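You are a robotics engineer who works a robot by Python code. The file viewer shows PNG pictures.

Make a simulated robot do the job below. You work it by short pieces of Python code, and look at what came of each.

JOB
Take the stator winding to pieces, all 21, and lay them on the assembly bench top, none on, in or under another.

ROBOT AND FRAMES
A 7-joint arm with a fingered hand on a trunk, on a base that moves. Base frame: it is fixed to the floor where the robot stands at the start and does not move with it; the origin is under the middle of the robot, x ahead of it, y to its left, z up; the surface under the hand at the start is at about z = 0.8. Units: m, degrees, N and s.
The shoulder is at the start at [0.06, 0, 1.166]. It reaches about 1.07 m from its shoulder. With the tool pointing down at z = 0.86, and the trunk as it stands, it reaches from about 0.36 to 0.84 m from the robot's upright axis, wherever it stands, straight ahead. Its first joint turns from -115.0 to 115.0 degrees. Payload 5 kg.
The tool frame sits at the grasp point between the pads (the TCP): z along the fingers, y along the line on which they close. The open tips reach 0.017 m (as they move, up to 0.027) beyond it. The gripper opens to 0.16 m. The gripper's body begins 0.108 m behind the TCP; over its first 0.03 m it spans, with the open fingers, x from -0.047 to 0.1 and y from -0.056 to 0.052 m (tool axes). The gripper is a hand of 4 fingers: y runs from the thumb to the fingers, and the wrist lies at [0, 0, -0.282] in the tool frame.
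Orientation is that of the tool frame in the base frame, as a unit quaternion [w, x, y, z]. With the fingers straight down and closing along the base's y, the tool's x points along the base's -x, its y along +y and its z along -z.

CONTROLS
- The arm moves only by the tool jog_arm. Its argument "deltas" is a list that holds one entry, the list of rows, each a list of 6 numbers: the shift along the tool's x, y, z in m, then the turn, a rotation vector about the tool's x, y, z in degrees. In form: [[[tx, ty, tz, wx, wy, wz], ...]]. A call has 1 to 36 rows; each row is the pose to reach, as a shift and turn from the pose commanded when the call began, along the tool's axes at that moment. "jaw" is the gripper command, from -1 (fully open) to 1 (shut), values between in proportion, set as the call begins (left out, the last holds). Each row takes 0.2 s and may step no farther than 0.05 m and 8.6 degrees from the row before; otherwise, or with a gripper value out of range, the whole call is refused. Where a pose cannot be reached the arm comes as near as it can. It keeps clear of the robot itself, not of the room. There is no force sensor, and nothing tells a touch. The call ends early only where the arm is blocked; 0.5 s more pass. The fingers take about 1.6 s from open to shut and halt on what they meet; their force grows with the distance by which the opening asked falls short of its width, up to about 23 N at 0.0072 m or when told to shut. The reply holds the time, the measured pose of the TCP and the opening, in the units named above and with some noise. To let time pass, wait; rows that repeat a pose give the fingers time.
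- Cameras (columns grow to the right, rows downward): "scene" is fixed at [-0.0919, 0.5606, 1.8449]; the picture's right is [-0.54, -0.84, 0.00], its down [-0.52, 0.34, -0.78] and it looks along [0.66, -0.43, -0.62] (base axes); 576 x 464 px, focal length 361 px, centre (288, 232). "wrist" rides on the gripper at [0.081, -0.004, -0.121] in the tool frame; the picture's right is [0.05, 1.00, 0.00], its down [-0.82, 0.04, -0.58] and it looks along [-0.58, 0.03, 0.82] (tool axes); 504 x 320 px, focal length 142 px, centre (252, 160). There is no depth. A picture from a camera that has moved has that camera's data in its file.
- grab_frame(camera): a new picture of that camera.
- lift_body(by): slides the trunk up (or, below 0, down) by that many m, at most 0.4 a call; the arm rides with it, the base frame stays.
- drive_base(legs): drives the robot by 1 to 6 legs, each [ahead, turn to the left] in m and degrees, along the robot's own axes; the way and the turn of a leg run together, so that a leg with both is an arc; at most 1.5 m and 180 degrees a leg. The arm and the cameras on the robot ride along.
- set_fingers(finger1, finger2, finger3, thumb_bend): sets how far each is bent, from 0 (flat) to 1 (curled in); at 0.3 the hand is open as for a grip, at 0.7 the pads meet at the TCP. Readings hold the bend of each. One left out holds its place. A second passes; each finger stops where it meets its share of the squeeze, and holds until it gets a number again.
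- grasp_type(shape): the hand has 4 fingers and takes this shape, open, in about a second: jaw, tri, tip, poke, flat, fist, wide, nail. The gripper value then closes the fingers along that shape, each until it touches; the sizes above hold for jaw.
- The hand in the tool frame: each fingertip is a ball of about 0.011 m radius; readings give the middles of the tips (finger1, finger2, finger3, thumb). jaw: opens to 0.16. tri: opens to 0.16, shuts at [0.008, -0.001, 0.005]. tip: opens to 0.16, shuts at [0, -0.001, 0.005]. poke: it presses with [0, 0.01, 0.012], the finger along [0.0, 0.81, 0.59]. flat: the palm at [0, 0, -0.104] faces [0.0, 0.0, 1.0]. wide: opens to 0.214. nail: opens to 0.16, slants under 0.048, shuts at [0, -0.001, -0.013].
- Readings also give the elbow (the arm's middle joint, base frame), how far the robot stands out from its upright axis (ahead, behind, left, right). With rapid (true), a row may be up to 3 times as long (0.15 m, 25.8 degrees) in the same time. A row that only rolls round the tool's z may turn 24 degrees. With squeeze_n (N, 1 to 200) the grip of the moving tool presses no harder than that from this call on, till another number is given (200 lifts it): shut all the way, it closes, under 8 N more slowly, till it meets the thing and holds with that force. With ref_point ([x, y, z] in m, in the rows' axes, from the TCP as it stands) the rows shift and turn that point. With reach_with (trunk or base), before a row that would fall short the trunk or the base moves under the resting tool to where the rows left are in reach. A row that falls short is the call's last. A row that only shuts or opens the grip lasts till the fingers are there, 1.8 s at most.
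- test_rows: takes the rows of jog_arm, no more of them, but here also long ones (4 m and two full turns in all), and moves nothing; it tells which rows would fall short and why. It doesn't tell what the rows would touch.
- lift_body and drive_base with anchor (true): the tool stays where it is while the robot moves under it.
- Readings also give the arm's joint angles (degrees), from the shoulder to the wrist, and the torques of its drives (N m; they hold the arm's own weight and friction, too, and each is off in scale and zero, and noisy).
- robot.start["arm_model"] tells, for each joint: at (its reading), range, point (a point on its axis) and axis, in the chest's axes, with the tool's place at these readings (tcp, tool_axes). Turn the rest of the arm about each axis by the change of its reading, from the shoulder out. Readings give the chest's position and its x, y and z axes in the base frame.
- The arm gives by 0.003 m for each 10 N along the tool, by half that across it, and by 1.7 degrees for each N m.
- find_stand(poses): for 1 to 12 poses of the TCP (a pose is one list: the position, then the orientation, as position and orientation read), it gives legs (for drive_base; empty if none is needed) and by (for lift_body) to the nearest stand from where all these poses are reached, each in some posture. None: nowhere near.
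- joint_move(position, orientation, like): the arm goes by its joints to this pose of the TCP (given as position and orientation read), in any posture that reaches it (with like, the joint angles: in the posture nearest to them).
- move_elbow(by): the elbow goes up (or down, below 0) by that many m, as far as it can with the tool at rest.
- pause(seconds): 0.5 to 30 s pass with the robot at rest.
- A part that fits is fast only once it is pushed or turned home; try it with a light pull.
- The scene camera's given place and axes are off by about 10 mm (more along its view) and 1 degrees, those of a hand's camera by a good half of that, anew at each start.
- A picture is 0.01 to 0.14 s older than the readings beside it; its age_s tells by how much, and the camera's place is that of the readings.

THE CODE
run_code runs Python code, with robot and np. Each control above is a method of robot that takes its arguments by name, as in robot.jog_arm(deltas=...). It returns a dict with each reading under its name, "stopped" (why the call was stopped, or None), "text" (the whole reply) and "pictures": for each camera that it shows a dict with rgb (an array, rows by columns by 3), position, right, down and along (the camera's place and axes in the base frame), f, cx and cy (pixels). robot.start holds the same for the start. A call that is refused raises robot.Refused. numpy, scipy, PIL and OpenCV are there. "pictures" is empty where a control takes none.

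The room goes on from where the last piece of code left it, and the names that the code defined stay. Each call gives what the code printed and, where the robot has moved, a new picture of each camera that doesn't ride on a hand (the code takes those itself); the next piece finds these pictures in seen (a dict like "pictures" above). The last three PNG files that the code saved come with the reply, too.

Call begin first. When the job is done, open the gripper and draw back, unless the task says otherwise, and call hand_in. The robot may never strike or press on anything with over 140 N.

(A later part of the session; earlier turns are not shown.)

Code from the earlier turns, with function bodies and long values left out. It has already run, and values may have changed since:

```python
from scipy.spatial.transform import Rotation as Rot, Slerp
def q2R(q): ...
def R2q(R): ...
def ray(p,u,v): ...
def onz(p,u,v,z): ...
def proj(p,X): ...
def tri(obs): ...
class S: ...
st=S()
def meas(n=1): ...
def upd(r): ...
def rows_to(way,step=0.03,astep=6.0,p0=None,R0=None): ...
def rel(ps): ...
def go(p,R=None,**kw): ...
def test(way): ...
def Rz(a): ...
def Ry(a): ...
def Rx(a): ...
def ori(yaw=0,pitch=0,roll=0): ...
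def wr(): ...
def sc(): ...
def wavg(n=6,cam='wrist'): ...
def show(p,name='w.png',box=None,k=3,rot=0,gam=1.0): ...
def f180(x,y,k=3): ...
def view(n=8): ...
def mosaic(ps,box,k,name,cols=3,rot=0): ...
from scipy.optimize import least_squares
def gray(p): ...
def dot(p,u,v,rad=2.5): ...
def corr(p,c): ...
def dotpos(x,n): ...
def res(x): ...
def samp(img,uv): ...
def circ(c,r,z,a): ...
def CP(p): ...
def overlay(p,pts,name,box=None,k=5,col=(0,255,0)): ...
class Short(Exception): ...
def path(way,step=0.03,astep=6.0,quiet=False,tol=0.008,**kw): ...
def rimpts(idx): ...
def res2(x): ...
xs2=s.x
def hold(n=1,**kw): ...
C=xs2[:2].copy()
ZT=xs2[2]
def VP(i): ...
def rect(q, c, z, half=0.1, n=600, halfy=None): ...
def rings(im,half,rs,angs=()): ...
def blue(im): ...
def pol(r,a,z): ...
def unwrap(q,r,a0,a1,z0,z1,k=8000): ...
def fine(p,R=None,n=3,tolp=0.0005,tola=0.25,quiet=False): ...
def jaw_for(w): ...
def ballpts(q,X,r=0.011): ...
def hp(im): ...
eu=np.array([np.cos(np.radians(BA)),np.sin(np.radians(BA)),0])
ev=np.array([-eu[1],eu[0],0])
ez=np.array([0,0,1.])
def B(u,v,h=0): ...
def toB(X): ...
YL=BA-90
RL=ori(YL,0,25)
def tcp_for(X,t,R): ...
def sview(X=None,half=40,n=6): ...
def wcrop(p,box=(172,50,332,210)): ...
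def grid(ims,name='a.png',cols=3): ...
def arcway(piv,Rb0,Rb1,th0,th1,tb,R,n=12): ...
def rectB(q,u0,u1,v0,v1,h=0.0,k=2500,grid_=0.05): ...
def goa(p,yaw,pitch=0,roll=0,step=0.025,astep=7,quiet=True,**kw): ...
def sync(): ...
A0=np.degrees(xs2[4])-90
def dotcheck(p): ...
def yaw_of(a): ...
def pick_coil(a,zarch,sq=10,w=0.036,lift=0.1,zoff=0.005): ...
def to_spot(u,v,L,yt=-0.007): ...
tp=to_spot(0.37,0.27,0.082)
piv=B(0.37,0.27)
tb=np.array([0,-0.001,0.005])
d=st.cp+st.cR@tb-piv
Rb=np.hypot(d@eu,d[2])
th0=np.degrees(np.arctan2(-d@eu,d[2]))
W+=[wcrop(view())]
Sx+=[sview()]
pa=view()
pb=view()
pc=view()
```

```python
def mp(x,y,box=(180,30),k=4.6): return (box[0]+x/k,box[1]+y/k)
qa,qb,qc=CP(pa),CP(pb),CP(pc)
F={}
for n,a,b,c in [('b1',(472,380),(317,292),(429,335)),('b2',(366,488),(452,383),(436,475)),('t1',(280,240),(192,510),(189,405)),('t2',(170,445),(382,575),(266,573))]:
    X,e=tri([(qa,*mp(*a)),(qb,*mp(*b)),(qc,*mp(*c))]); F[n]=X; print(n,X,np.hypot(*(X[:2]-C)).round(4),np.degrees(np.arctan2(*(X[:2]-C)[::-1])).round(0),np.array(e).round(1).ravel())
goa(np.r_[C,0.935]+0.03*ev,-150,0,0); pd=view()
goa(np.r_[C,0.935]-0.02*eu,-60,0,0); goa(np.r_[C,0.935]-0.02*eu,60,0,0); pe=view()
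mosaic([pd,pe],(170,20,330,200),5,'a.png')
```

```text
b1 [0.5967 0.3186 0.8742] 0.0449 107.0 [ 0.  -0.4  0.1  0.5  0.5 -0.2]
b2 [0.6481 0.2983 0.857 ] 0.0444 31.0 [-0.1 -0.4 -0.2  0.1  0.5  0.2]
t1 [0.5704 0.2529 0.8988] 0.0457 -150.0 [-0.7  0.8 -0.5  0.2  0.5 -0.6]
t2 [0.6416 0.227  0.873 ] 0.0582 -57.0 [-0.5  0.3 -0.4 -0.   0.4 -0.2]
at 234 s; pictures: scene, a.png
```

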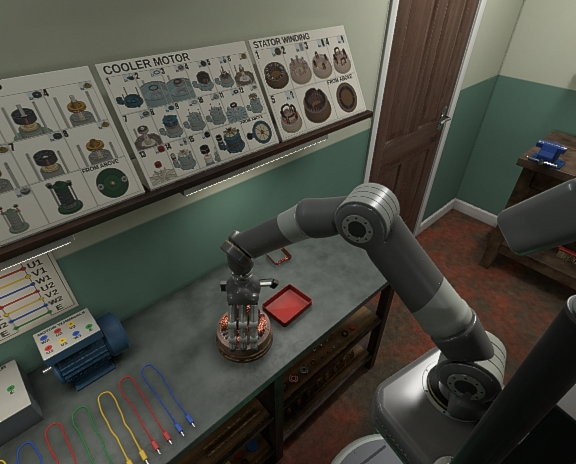

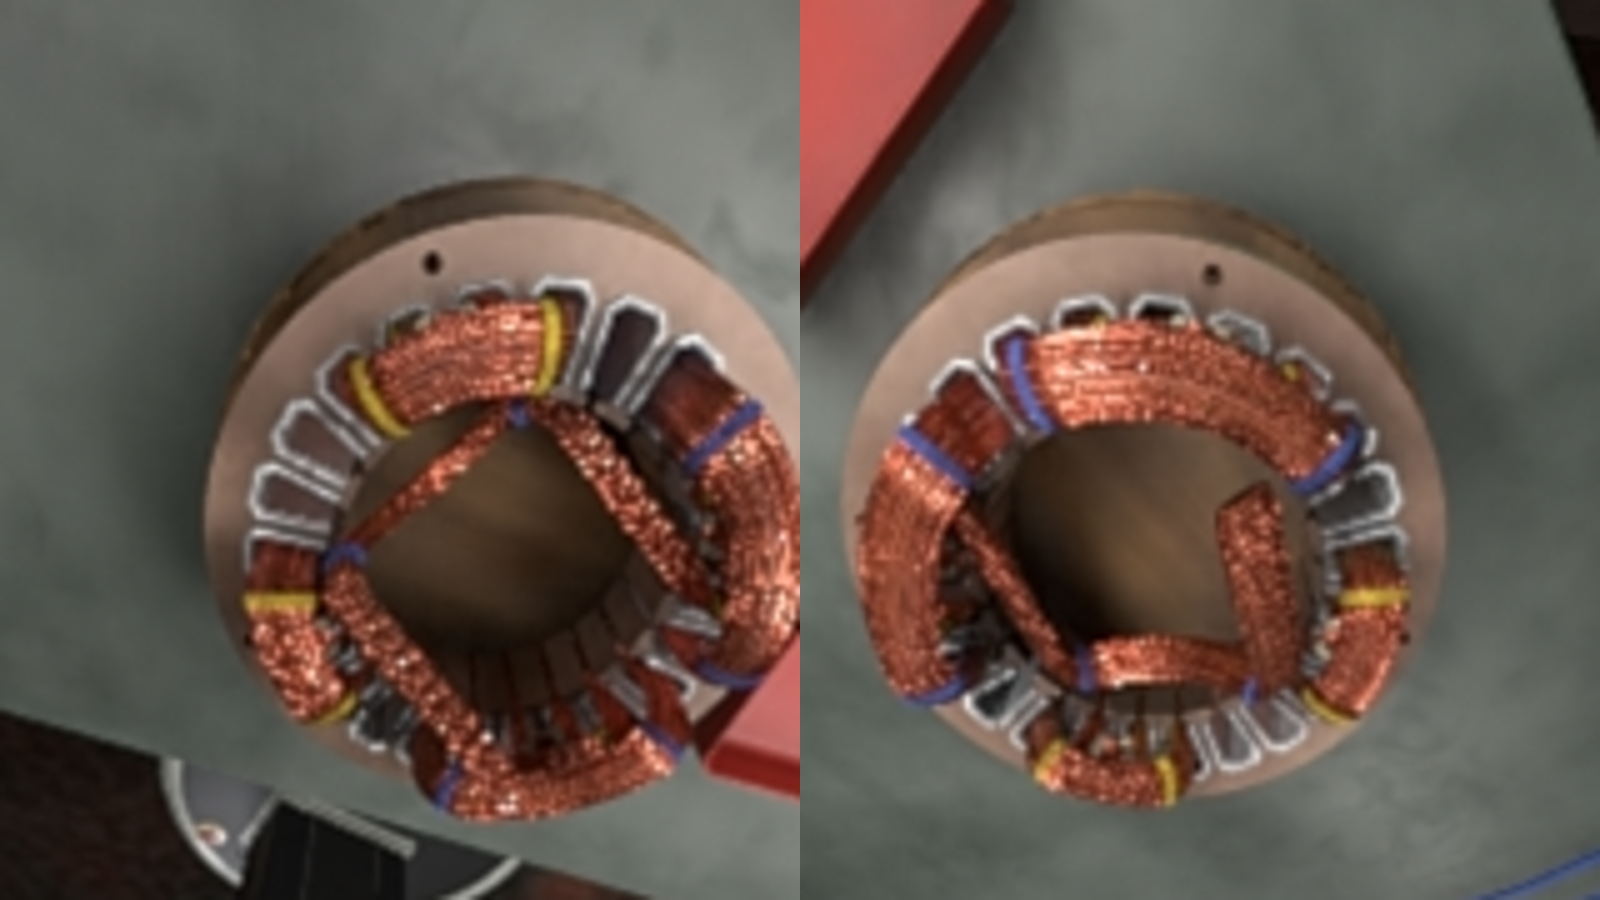

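```python
qd,qe=CP(pd),CP(pe); m2=lambda x,y: mp(x,y,(170,20),5)
# coil frame: origin at centre of curvature at arch level, x = bisector, z = up (legs to -z)
def cpt(r,a,z): return np.array([r*np.cos(np.radians(a)),r*np.sin(np.radians(a)),z])
obs=[]
def mk(sg):
    return [(cpt(.071,sg*37.5,-.080),[(qa,mp(288,212)),(qb,mp(172,497)),(qc,mp(176,382)),(qe,m2(470,483))]),
     (cpt(.054,sg*37.5,-.080),[(qa,mp(272,270)),(qb,mp(214,520)),(qc,mp(199,428)),(qe,m2(418,505))]),
     (cpt(.059,sg*30,0),[(qa,mp(472,380)),(qb,mp(317,292)),(qc,mp(429,335)),(qd,m2(345,553)),(qe,m2(450,692))]),
     (cpt(.059,-sg*30,0),[(qa,mp(366,488)),(qb,mp(452,383)),(qc,mp(436,475)),(qd,m2(518,410)),(qe,m2(283,668))]),
     (cpt(.058,-sg*37.5,-.080),[(qb,mp(382,575)),(qc,mp(266,573))])]
best=None
for sg in(1,-1):
    ob=mk(sg); A_=np.array([o[0] for o in ob]); Bp=np.array([tri([(q,*uv) for q,uv in o[1]])[0] for o in ob])
    R_,_=Rot.align_vectors(Bp-Bp.mean(0),A_-A_.mean(0)); t_=Bp.mean(0)-R_.apply(A_.mean(0))
    f=lambda x: np.concatenate([proj(q,Rot.from_rotvec(x[:3]).apply(X)+x[3:])-uv for X,o in ob for q,uv in o])
    s=least_squares(f,np.r_[R_.as_rotvec(),t_]); print(sg,s.cost)
    if best is None or s.cost<best[0]: best=(s.cost,sg,s.x)
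print(Bp)
_,sg,xc=best; Rc=Rot.from_rotvec(xc[:3]); TC=lambda X: Rc.apply(X)+xc[3:]
def coilpts(half=37.5,L=0.081):
    o=[]
    for r_ in(.054,.071):
        o+=[cpt(r_,a,0) for a in np.linspace(-half+6,half-6,25)]+[cpt(r_,s_*half,-z) for s_ in(1,-1) for z in np.linspace(0.007,L,25)]
    return np.array(o)
ims=[overlay(p,[TC(coilpts())],None,(175,30,325,180),4) for p in(pa,pb,pc,pd,pe)]; grid(ims)
for z in(0.03,0.045,0.055,0.065):
    a,b=TC(cpt(.054,sg*37.5,-z)),TC(cpt(.071,sg*37.5,-z)); print(z,a,b,(b-a)/np.linalg.norm(b-a))
print(Rc.as_matrix())
```

```text
1 40.719440672599674
-1 145.04067856944752
[[0.5635 0.2531 0.8946]
 [0.5767 0.2512 0.8986]
 [0.5963 0.3191 0.8731]
 [0.649  0.2981 0.8527]
 [0.6435 0.2245 0.8691]]
0.03 [0.5896 0.2966 0.8855] [0.5754 0.2972 0.8763] [-0.8394  0.0299 -0.5428]
0.045 [0.5858 0.2831 0.8907] [0.5716 0.2836 0.8815] [-0.8394  0.0299 -0.5428]
0.055 [0.5833 0.274  0.8941] [0.569  0.2746 0.8849] [-0.8394  0.0299 -0.5428]
0.065 [0.5807 0.265  0.8976] [0.5665 0.2655 0.8883] [-0.8394  0.0299 -0.5428]
[[-0.3735 -0.8921  0.2544]
 [-0.2359  0.3566  0.904 ]
 [-0.8971  0.2776 -0.3436]]
at 234 s; pictures: a.png
```

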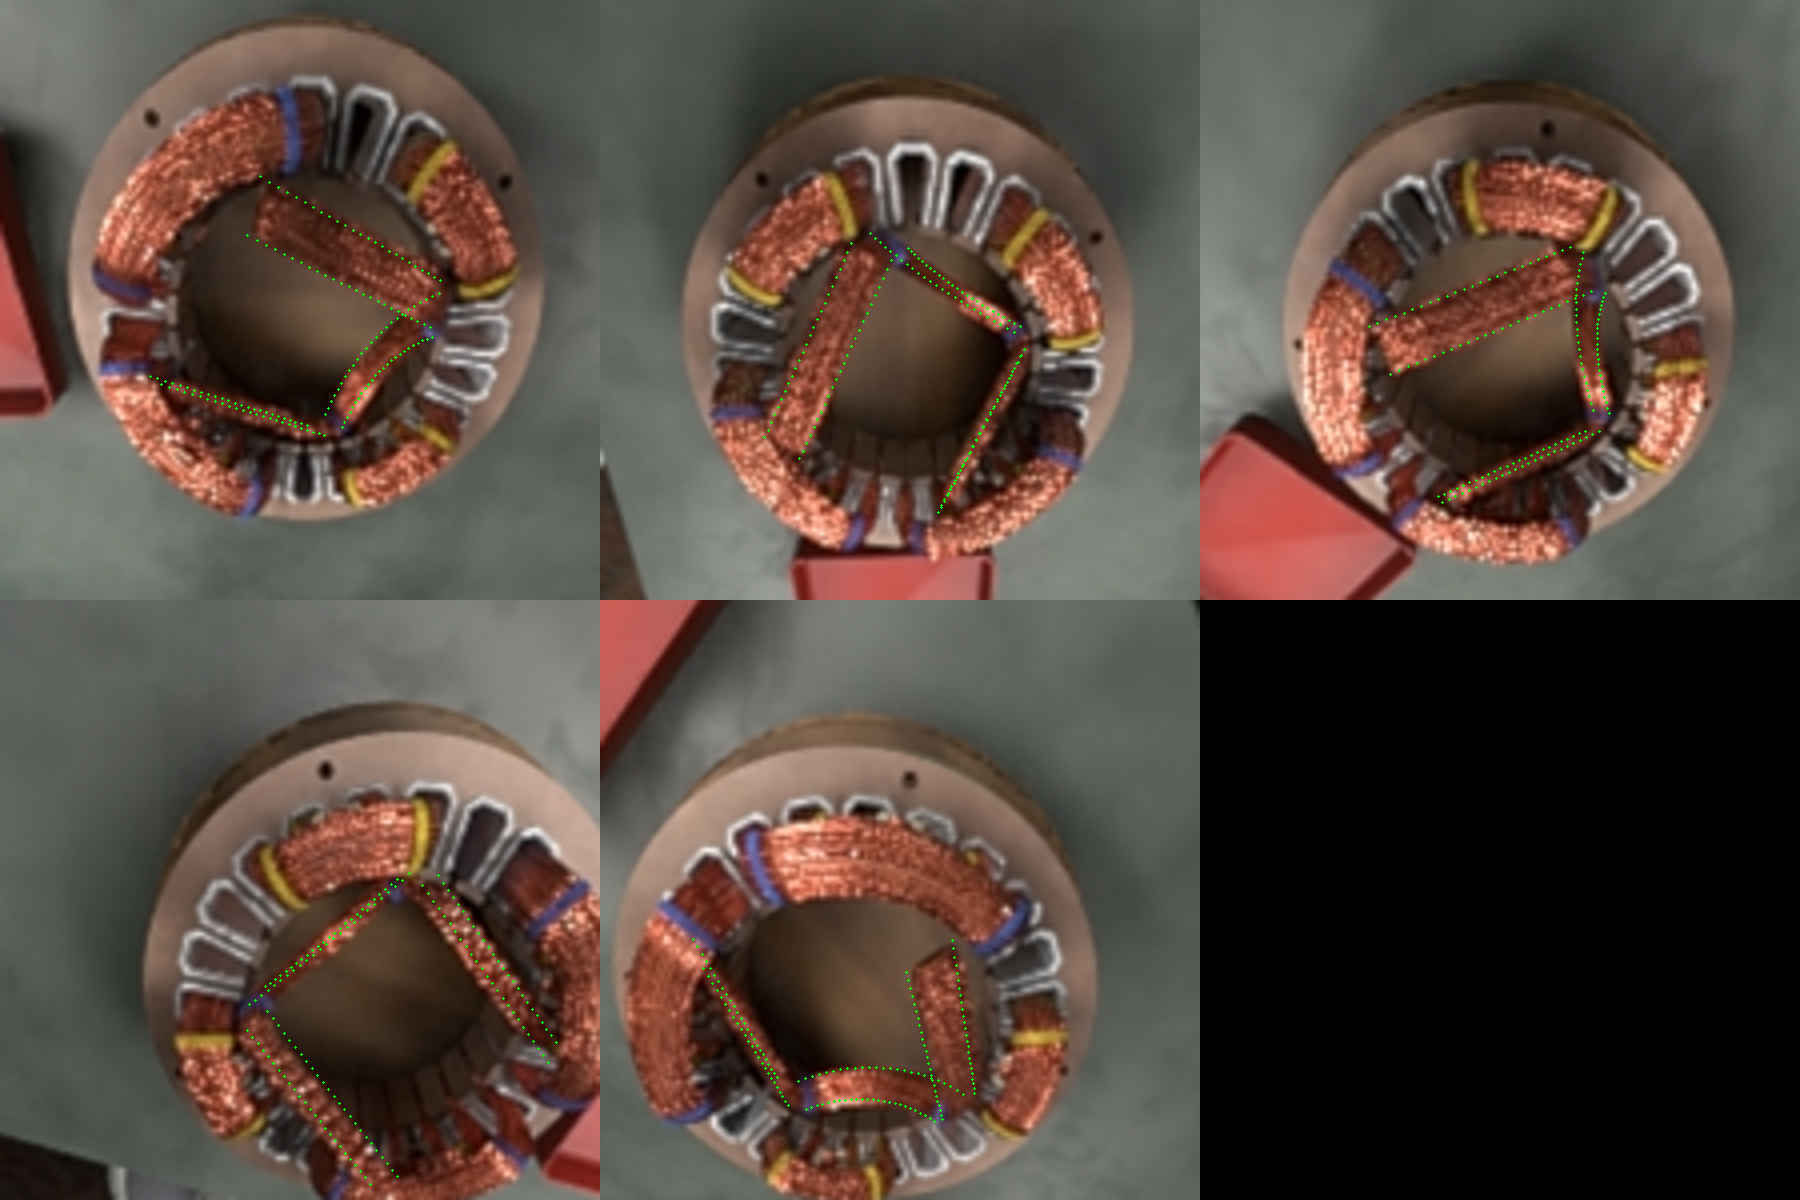

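```python
from scipy.spatial import cKDTree
def coilcloud(half,L,n=40):
    o=[]; bend=0.008
    for r_ in np.linspace(.057,.068,6):
        da=np.degrees(bend/0.0625)
        o+=[cpt(r_,a,0) for a in np.linspace(-half+da,half-da,n)]
        for s_ in(1,-1):
            o+=[cpt(r_,s_*(half-da+da*np.sin(t)),-bend+bend*np.cos(t)) for t in np.linspace(0,np.pi/2,8)]
            o+=[cpt(r_,s_*half,-z) for z in np.linspace(bend,L-0.003,n)]
    return np.array(o)
SPEC={'L':(37.5,0.893),'M':(22.5,0.884),'S':(7.5,0.875)}
present={(t,k) for t in 'LMS' for k in range(4)}-{('L',0),('L',1)}
def statorcloud():
    return np.vstack([coilcloud(SPEC[t][0],SPEC[t][1]-0.812)@Rz(A0+90*k).T+np.r_[C,SPEC[t][1]] for t,k in present])
tree=cKDTree(statorcloud())
def dist_st(X):
    r_=np.hypot(*(X[:,:2]-C).T); d1=tree.query(X)[0]-0.003
    def box(r0,r1,zt):
        a=np.maximum(r0-r_,r_-r1); b=X[:,2]-zt; return np.where((a>0)&(b>0),np.hypot(a,b),np.maximum(a,b))
    return np.minimum(d1,np.minimum(box(.05,.088,ZT),box(.052,.076,ZT+0.0035)))
cl=TC(coilcloud(37.5,0.081)); tip2=TC(cpt(.0625,-37.5,-0.079)); print('tip2',tip2,'now',(dist_st(cl).min()-0.003)*1000)
leg=Rc.as_matrix()[:,2]; ax=np.cross(leg,ez); ax/=np.linalg.norm(ax)
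def mv(X,ang,tr): return (X-tip2)@Rot.from_rotvec(ax*np.radians(ang)).as_matrix().T+tip2+tr
dirn=lambda a: np.array([np.cos(np.radians(a)),np.sin(np.radians(a)),0])
plan=[(0,0*ez),(8,0*ez),(16,0.002*dirn(135)),(22,0.006*dirn(135)),(26,0.014*dirn(130)),(26,0.016*dirn(130)+0.01*ez),(26,0.016*dirn(130)+0.02*ez),(26,0.016*dirn(130)+0.04*ez)]
for a,tr in plan:
    X=mv(cl,a,tr); d=dist_st(X)-0.003; j=d.argmin(); print(a,tr,round(d[j]*1000,1),X[j], 'lowest',X[:,2].min().round(4))
cen=TC(cpt(.0625,37.5,-0.053)); RG=ori(82,0,-20); print(cen)
for off in(0.0195,0.022): b=cen+RG@np.array([0,off,0.001]); print(b,(dist_st(b[None])-0.011)*1000)
```

```text
tip2 [0.6379 0.2255 0.8766] now -3.438153603135237
0 [0. 0. 0.] -3.4 [0.6374 0.2277 0.8792] lowest 0.8407
8 [0. 0. 0.] -4.9 [0.6578 0.2958 0.8551] lowest 0.8509
16 [-0.0014  0.0014  0.    ] -3.6 [0.6561 0.301  0.8649] lowest 0.8616
22 [-0.0042  0.0042  0.    ] -2.9 [0.5595 0.251  0.896 ] lowest 0.8699
26 [-0.009   0.0107  0.    ] -3.0 [0.5544 0.2562 0.896 ] lowest 0.8716
26 [-0.0103  0.0123  0.01  ] -0.2 [0.6447 0.3151 0.8876] lowest 0.8816
26 [-0.0103  0.0123  0.02  ] 8.0 [0.6395 0.3169 0.8964] lowest 0.8916
26 [-0.0103  0.0123  0.04  ] 17.8 [0.6299 0.2387 0.9116] lowest 0.9116
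[0.5767 0.2761 0.8888]
[0.5588 0.2786 0.8812] [1.437]
[0.5565 0.2789 0.8804] [0.8488]
at 234 s; pictures: none, as the robot has not moved
```

```python
legh=np.cross(ez,ax)
def RM(ang,rol): return Rot.from_rotvec(legh*np.radians(rol)).as_matrix()@Rot.from_rotvec(ax*np.radians(ang)).as_matrix()
def mv(X,ang,rol,tr): return (X-tip2)@RM(ang,rol).T+tip2+tr
plan=[(0,0,0*ez),(8,3,0.001*dirn(160)),(16,6,0.003*dirn(150)),(24,9,0.006*dirn(140)),(28,10,0.014*dirn(128)),(28,10,0.017*dirn(128)+0.004*ez),(28,10,0.018*dirn(128)+0.012*ez),(28,10,0.018*dirn(128)+0.02*ez),(28,10,0.018*dirn(128)+0.04*ez)]
for a,ro,tr in plan:
    X=mv(cl,a,ro,tr); d=dist_st(X)-0.003; j=d.argmin(); print(a,ro,tr,round(d[j]*1000,1),X[j], 'lowest',X[:,2].min().round(4))
PG=cen-RG@np.array([0,-0.0005,0.0048-0.0015])
print(test([(PG+[0,0,0.08],RG),(PG,RG)]+[(mv(PG,a,ro,tr),RM(a,ro)@RG) for a,ro,tr in plan[1:]]))
```

```text
0 0 [0. 0. 0.] -3.4 [0.6374 0.2277 0.8792] lowest 0.8407
8 3 [-0.0009  0.0003  0.    ] -3.8 [0.637  0.2271 0.8775] lowest 0.852
16 6 [-0.0026  0.0015  0.    ] -3.6 [0.6368 0.2272 0.8713] lowest 0.8636
24 9 [-0.0046  0.0039  0.    ] -0.6 [0.6347 0.2303 0.8713] lowest 0.8713
28 10 [-0.0086  0.011   0.    ] -1.9 [0.6483 0.3123 0.8833] lowest 0.8714
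28 10 [-0.0105  0.0134  0.004 ] -2.5 [0.6468 0.3149 0.8852] lowest 0.8754
28 10 [-0.0111  0.0142  0.012 ] 3.7 [0.6446 0.3168 0.8931] lowest 0.8834
28 10 [-0.0111  0.0142  0.02  ] 11.4 [0.6446 0.3168 0.9011] lowest 0.8914
28 10 [-0.0111  0.0142  0.04  ] 19.5 [0.6283 0.241  0.9114] lowest 0.9114
every row is in reach
fingertips at the last pose, as now bent (base frame): [[0.446, 0.284, 0.929], [0.453, 0.31, 0.943], [0.458, 0.336, 0.957], [0.672, 0.234, 0.994]]
at 234 s; pictures: scene
```

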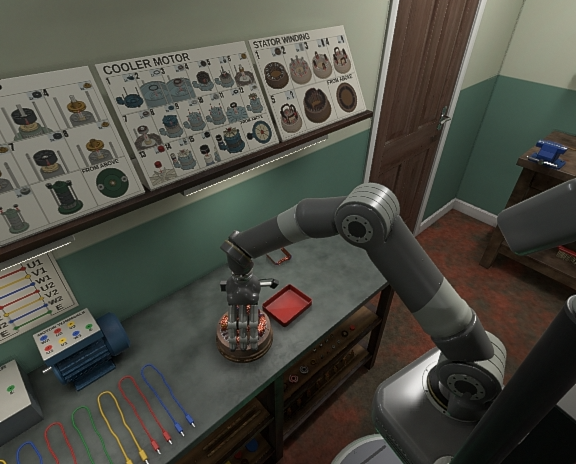

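```python
plan=[(0,0,0*ez),(8,3,0.001*dirn(160)),(16,6,0.003*dirn(150)),(24,9,0.006*dirn(140)),(32,12,0.013*dirn(138)),(32,12,0.015*dirn(138)+0.006*ez),(32,12,0.015*dirn(138)+0.02*ez),(32,12,0.015*dirn(138)+0.045*ez)]
print([round((dist_st(mv(cl,*s_)).min()-0.003)*1000,1) for s_ in plan])
goa(np.r_[PG[:2],0.97],82,0,0)
upd(robot.grasp_type(shape='tip')); hold(2,jaw=jaw_for(0.027)); print(st.r['width'],st.r['fingertips'])
zt=RG[:,2]
goa(PG-0.05*zt,82,0,-20); sync(); goa(PG-0.022*zt,82,0,-20,step=0.008,quiet=False); p=view(); print(dotcheck(p))
im1=overlay(p,[TC(coilpts())],None,(175,50,325,200),4)
sync(); goa(PG-0.008*zt,82,0,-20,step=0.004,quiet=False); p=view()
im2=overlay(p,[TC(coilpts())],None,(175,50,325,200),4); grid([im1,im2])
```

```text
[np.float64(-3.4), np.float64(-3.8), np.float64(-3.6), np.float64(-0.6), np.float64(0.2), np.float64(4.4), np.float64(8.3), np.float64(21.6)]
0.0279 [[0.0299, 0.1236, -0.014], [-0.0006, 0.0242, 0.006], [-0.0302, 0.1232, -0.0133], [0.0002, -0.0261, 0.0049]]
at [0.5669 0.2786 0.9133] err mm [-0.7  1.2  0.9] deg [-0.3 -0.2  0.1] w 0.028
[(140, [0.8, 0.1]), (230, [0.7, 0.4]), (320, [1.7, -4.4])]
at [0.5738 0.2752 0.8993] err mm [ 1.4 -1.5  0. ] deg [-0.1  0.3  0.2] w 0.028
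at 246 s; pictures: scene, a.png
```

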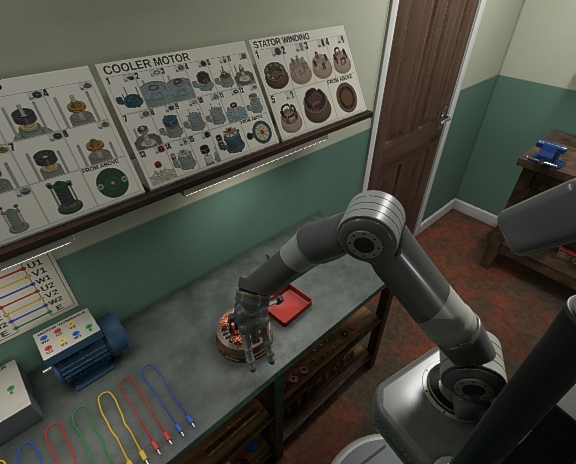

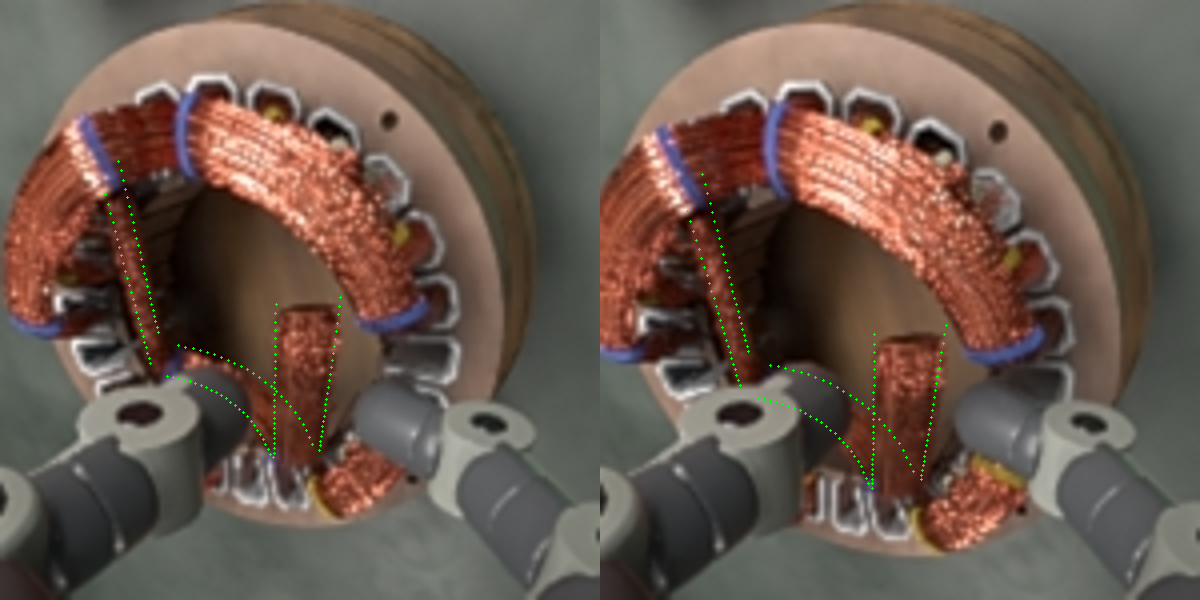

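```python
goa(PG+[0,0.001,0],82,0,-20,step=0.003,quiet=False); p0=view()
hold(3,jaw=1,squeeze_n=15); print(st.r['width'],st.r['fingertips']); p1=view()
W=[wcrop(x,(165,50,335,220)) for x in(p0,p1)]
if st.r['width']>0.005:
    PG1=st.cp.copy(); RG1=st.cR.copy()
    path([(mv(PG1,*s_),RM(*s_[:2])@RG1) for s_ in plan[1:3]],step=0.002,astep=2); W.append(wcrop(view(),(165,50,335,220)))
grid(W)
```

```text
at [0.5761 0.2775 0.8912] err mm [ 1.   0.2 -0.6] deg [-0.2  0.2  0.2] w 0.028
0.0041 [[0.0295, 0.123, -0.0134], [0.0002, 0.0094, 0.0066], [-0.0301, 0.1234, -0.0136], [-0.0004, -0.019, 0.0039]]
at 250 s; pictures: scene, a.png
```

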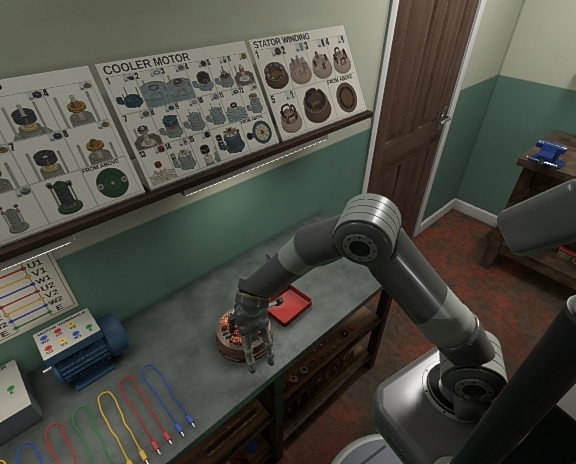

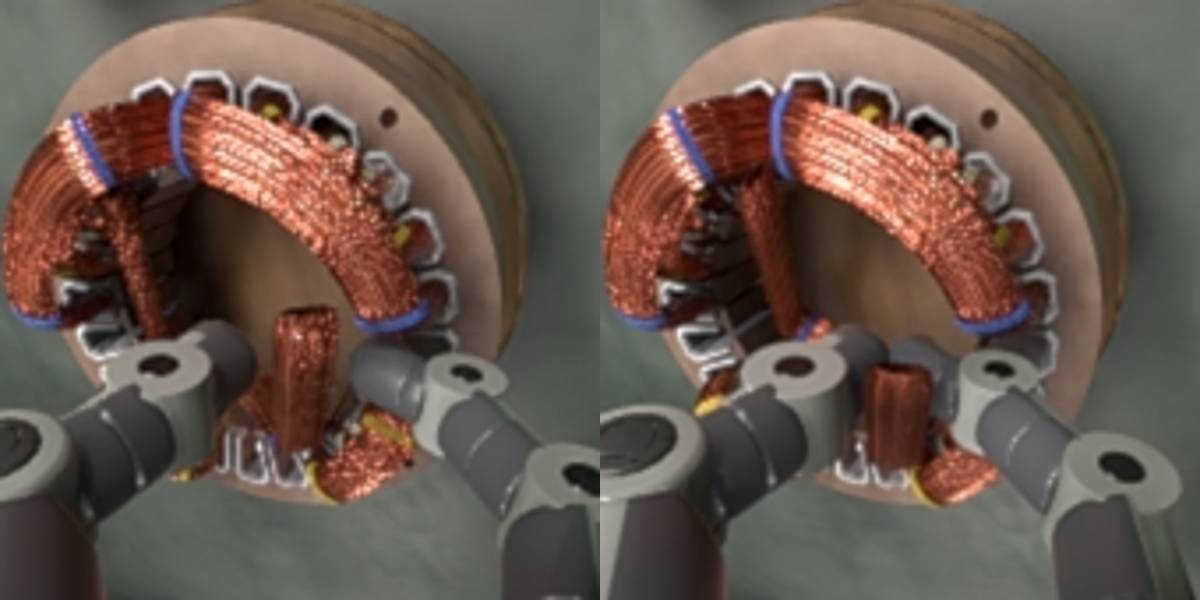

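```python
p1=view(12); show(p1,'a.png',box=(185,70,305,200),k=9,gam=0.7)
s1=wavg(10,'scene'); show(s1,'b.png',box=(205,290,295,375),k=10,gam=0.7); print(st.r['width'],st.r['fingertips'])
```

```text
0.0019 [[0.0297, 0.1119, -0.0052], [-0.0003, 0.0044, 0.005], [-0.0296, 0.1121, -0.0051], [-0.0002, -0.0166, 0.0031]]
at 250 s; pictures: scene, a.png, b.png
```

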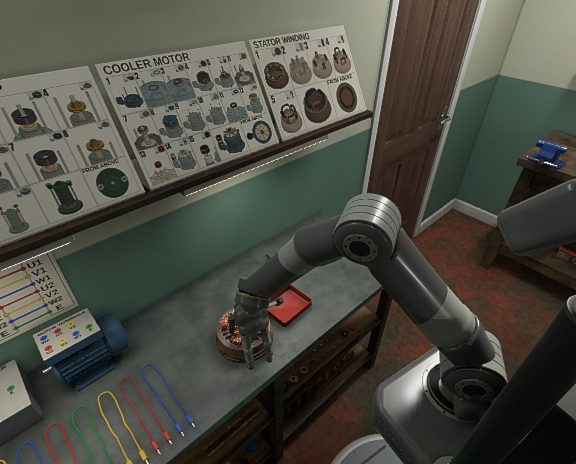

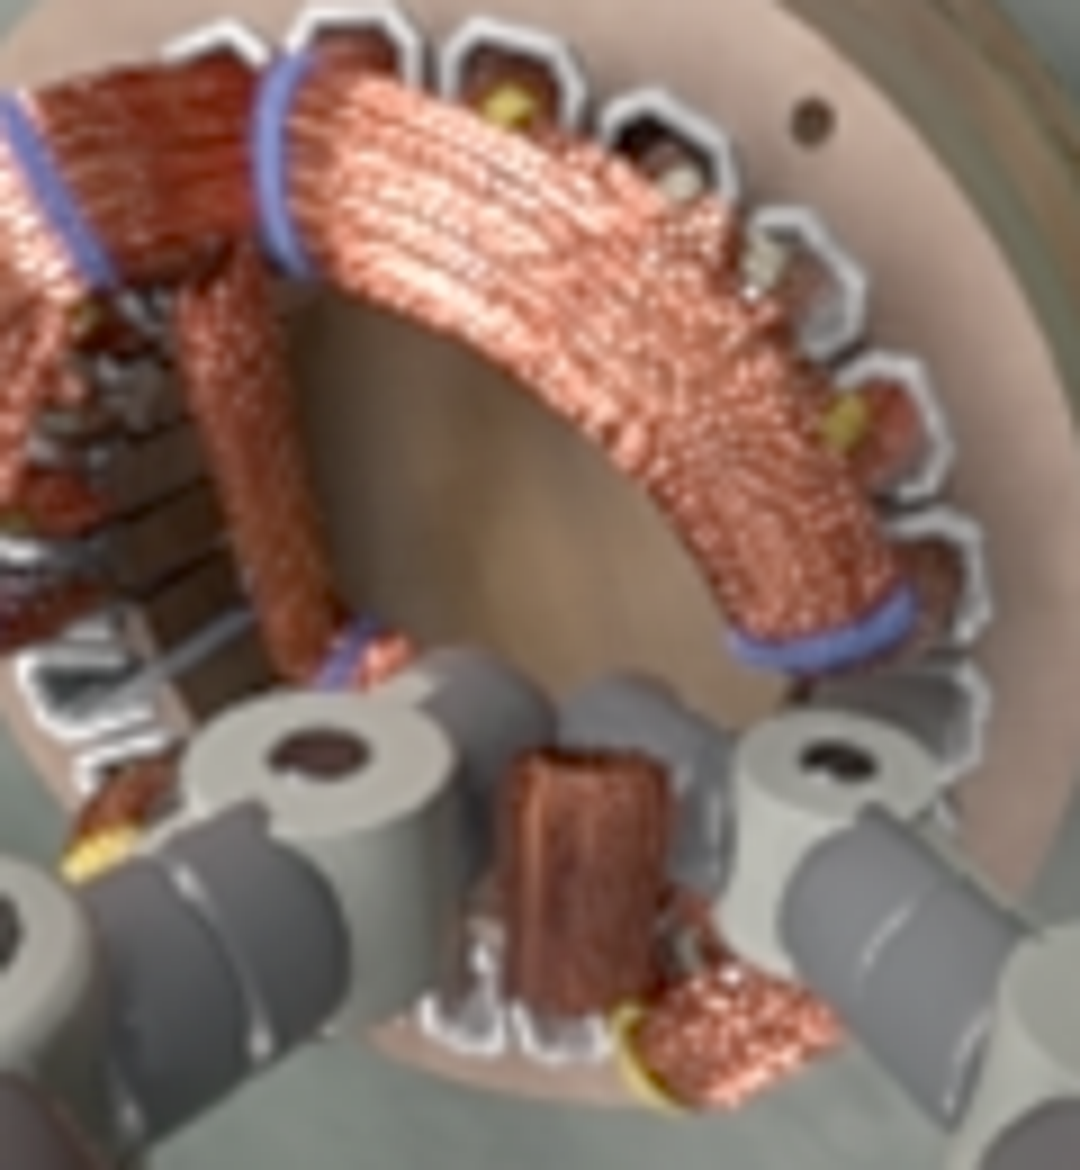

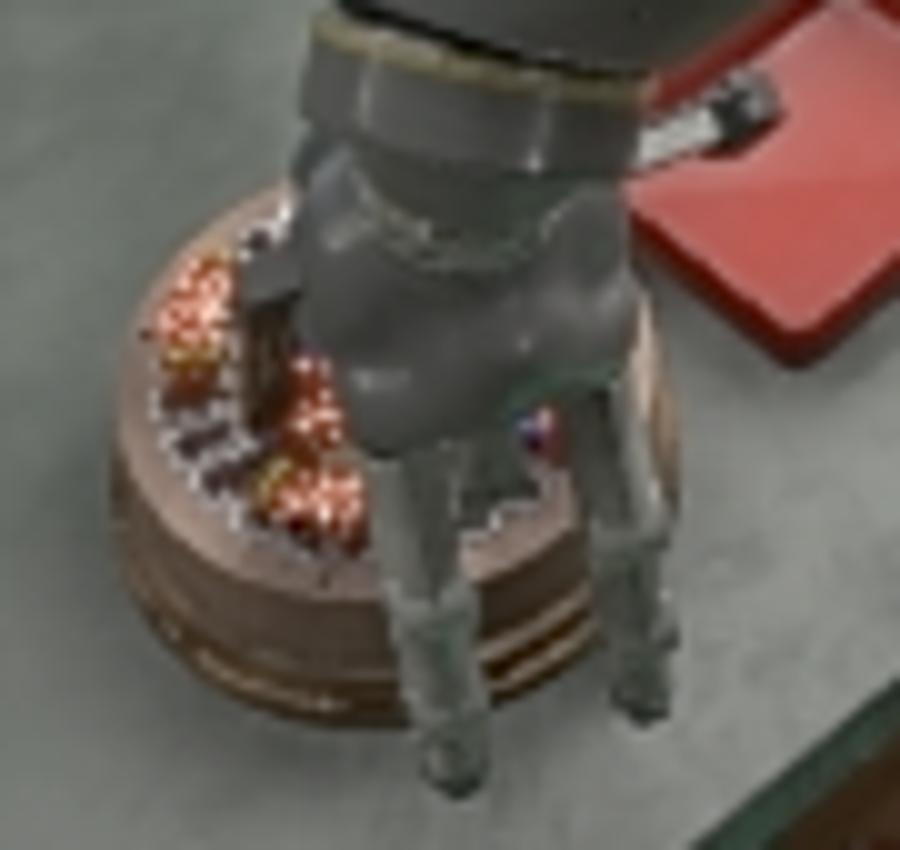

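```python
q1=CP(p1); m9=lambda x,y:(185+x/9,70+y/9)
ob=[(cpt(.056,37.5,-.079),m9(512,757),1),(cpt(.070,37.5,-.079),m9(668,762),1),(cpt(.060,-30,0),m9(345,655),1),(cpt(.0625,-37.5,-.079),m9(222,255),0.5),(cpt(.0625,37.5,-.005),m9(560,995),0.5)]
def f(x):
    R_=Rot.from_rotvec(x[:3]); o=[w*(proj(q1,R_.apply(X)+x[3:])-uv) for X,uv,w in ob]
    X=R_.apply(coilcloud(37.5,0.081,12))+x[3:]
    Vp=st.p+st.R@np.array([0,-0.006,-0.007]); dl=np.linalg.norm(np.cross(R_.as_matrix()[:,2],R_.apply(cpt(.0625,37.5,0))+x[3:]-Vp))
    return np.r_[np.concatenate(o),np.clip(dist_st(X)-0.002,None,0)*300,dl*500]
s=least_squares(f,xc); print(s.cost); xc2=s.x; Rc2=Rot.from_rotvec(xc2[:3]); TC2=lambda X: Rc2.apply(X)+xc2[3:]
for n,X in [('t1',cpt(.0625,37.5,-.08)),('s1',cpt(.0625,37.5,0)),('mid',cpt(.0625,0,0)),('s2',cpt(.0625,-37.5,0)),('t2',cpt(.0625,-37.5,-.08))]:
    Y=TC2(X); print(n,Y,np.hypot(*(Y[:2]-C)).round(4),np.degrees(np.arctan2(*(Y[:2]-C)[::-1])).round(0))
print(Rc2.as_matrix())
overlay(p1,[TC2(coilpts())],'a.png',(185,70,305,200),7);
```

```text
6.838873536639002
t1 [0.5688 0.262  0.91  ] 0.0434 -161.0
s1 [0.5939 0.3283 0.8729] 0.0549 107.0
mid [0.6132 0.3058 0.8458] 0.0302 84.0
s2 [0.6485 0.2882 0.8383] 0.0405 18.0
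t2 [0.6234 0.2219 0.8754] 0.0555 -76.0
[[-0.6213 -0.7181  0.3136]
 [-0.1904  0.5266  0.8285]
 [-0.7601  0.455  -0.4639]]
at 250 s; pictures: a.png
```

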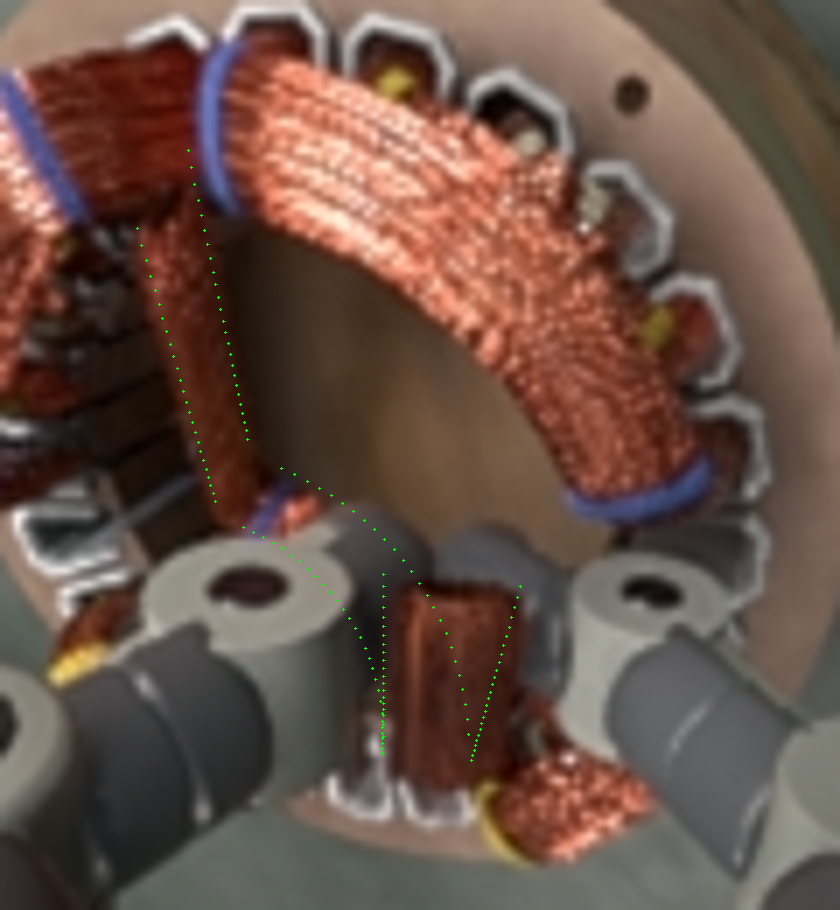

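```python
W=[]
for w in(0.008,0.013,0.018,0.026):
    hold(2,jaw=jaw_for(w),squeeze_n=5); W.append(wcrop(view(4),(165,50,335,220))); print(st.r['width'])
grid(W,cols=2)
```

```text
0.0074
0.0131
0.0174
0.0253
at 256 s; pictures: scene, a.png
```

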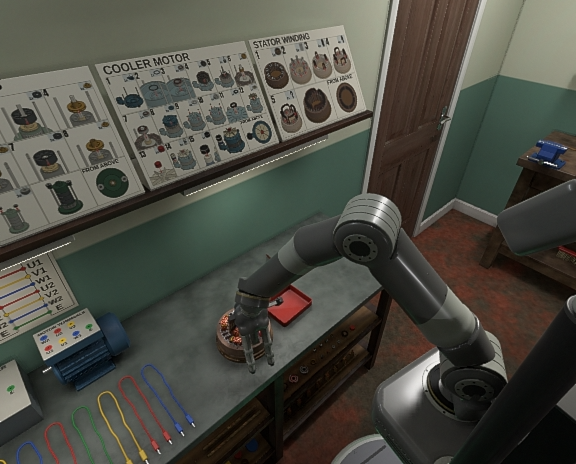

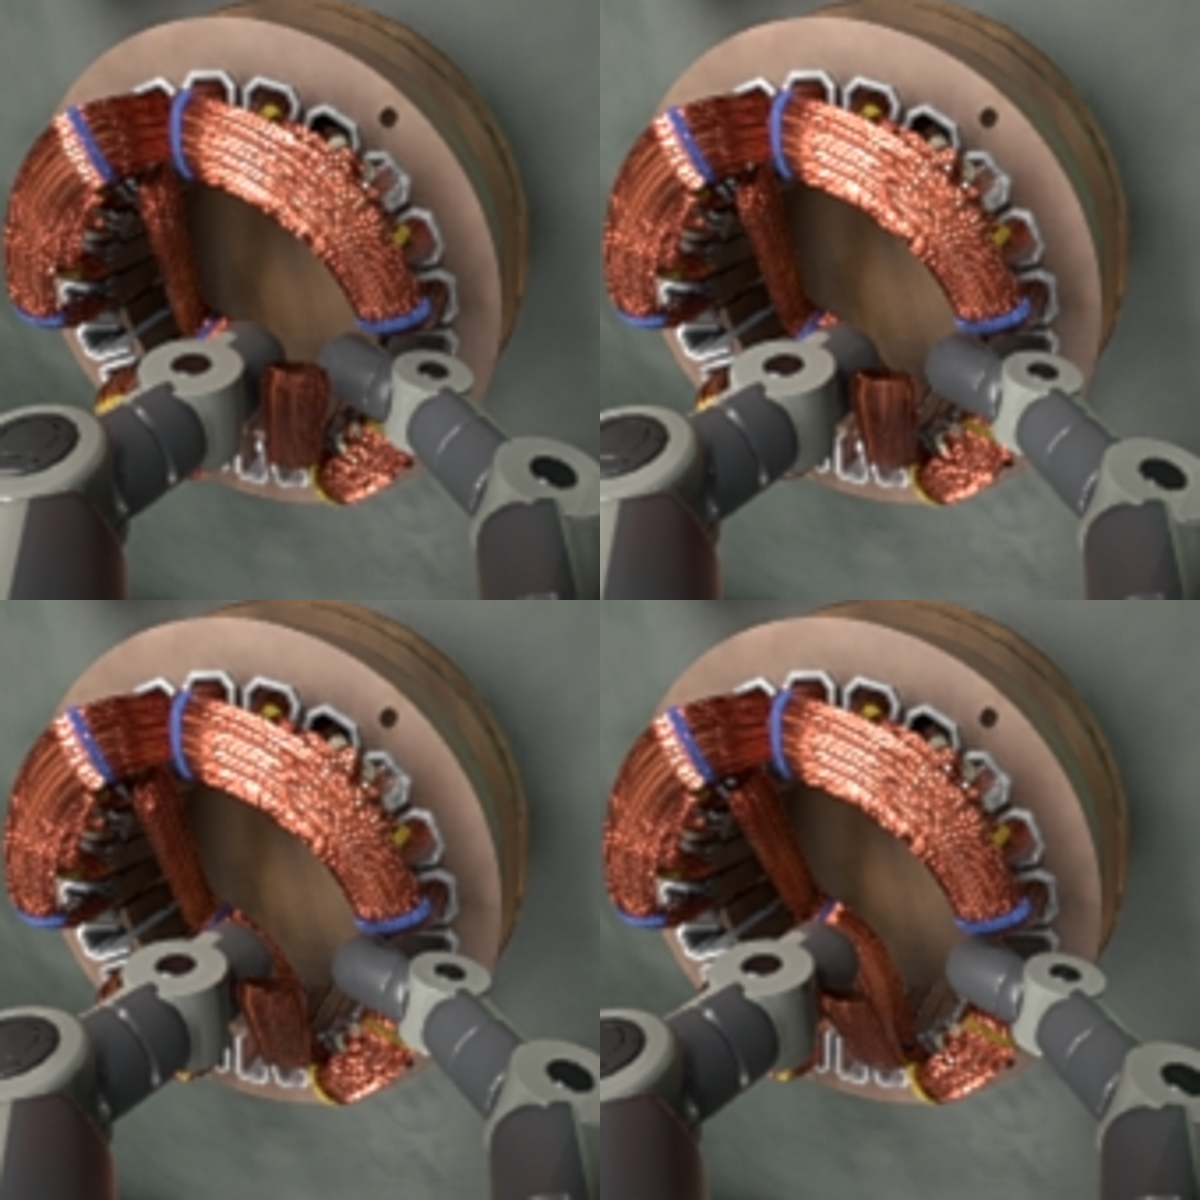

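```python
W=[]
yT=st.cR[:,1]; yh=np.r_[yT[:2],0]/np.linalg.norm(yT[:2])
for w in(0.034,0.042,0.05):
    go(st.cp-0.005*yh+0.002*ez,step=0.001,quiet=True)
    hold(2,jaw=jaw_for(w)); W.append(wcrop(view(4),(150,50,320,220))); print(st.r['width'])
grid(W,cols=3)
```

```text
0.0334
0.0407
0.0481
at 264 s; pictures: scene, a.png
```

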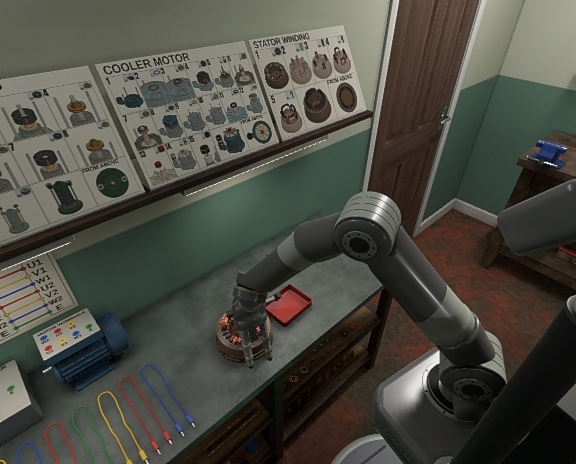

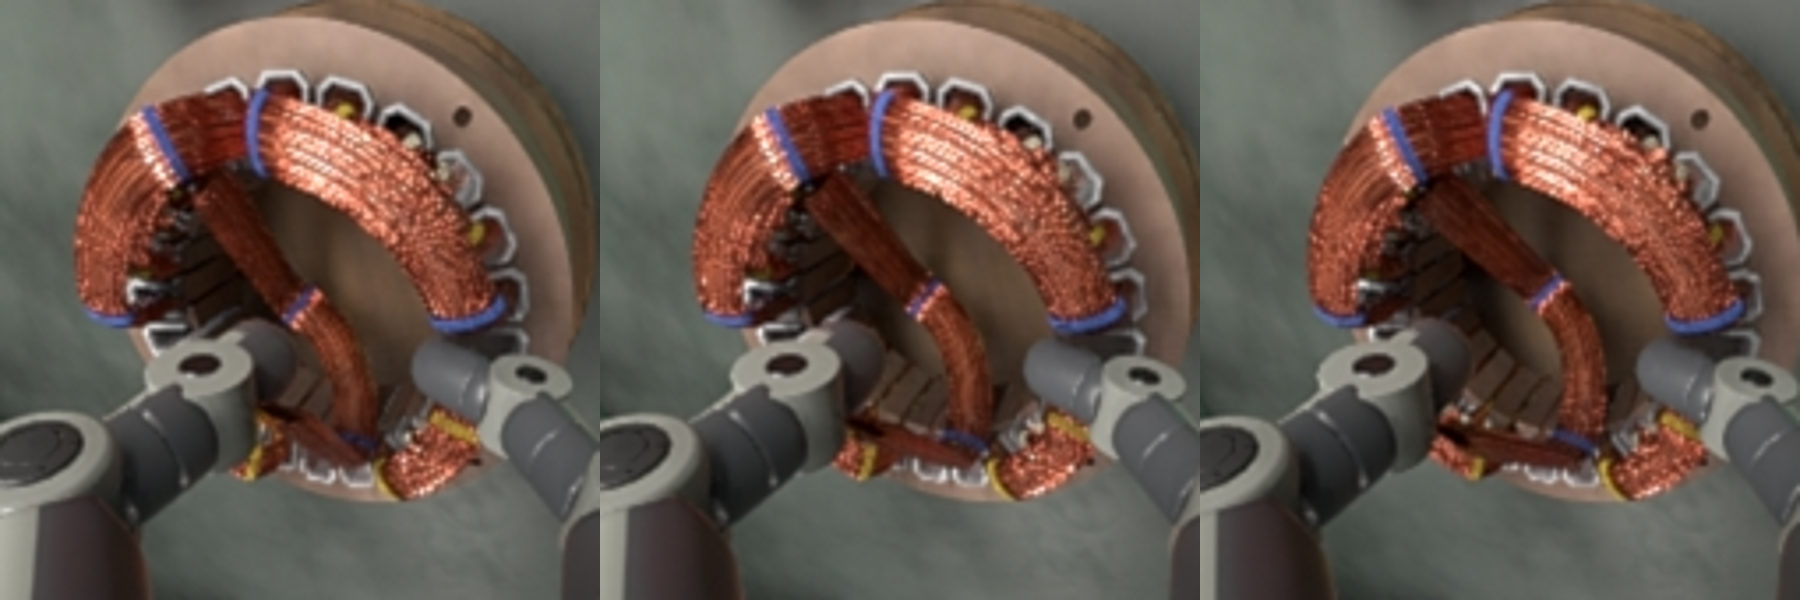

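```python
p1=view(12); show(p1,'a.png',box=(185,70,305,200),k=9,gam=0.7)
s1=wavg(10,'scene'); show(s1,'b.png',box=(205,290,295,375),k=10,gam=0.7); print(st.r['width'],st.r['fingertips'])
```

```text
0.0481 [[0.0301, 0.1239, -0.0138], [-0.0002, 0.0356, 0.0068], [-0.03, 0.1252, -0.0146], [0.0001, -0.0378, 0.0041]]
at 265 s; pictures: scene, a.png, b.png
```

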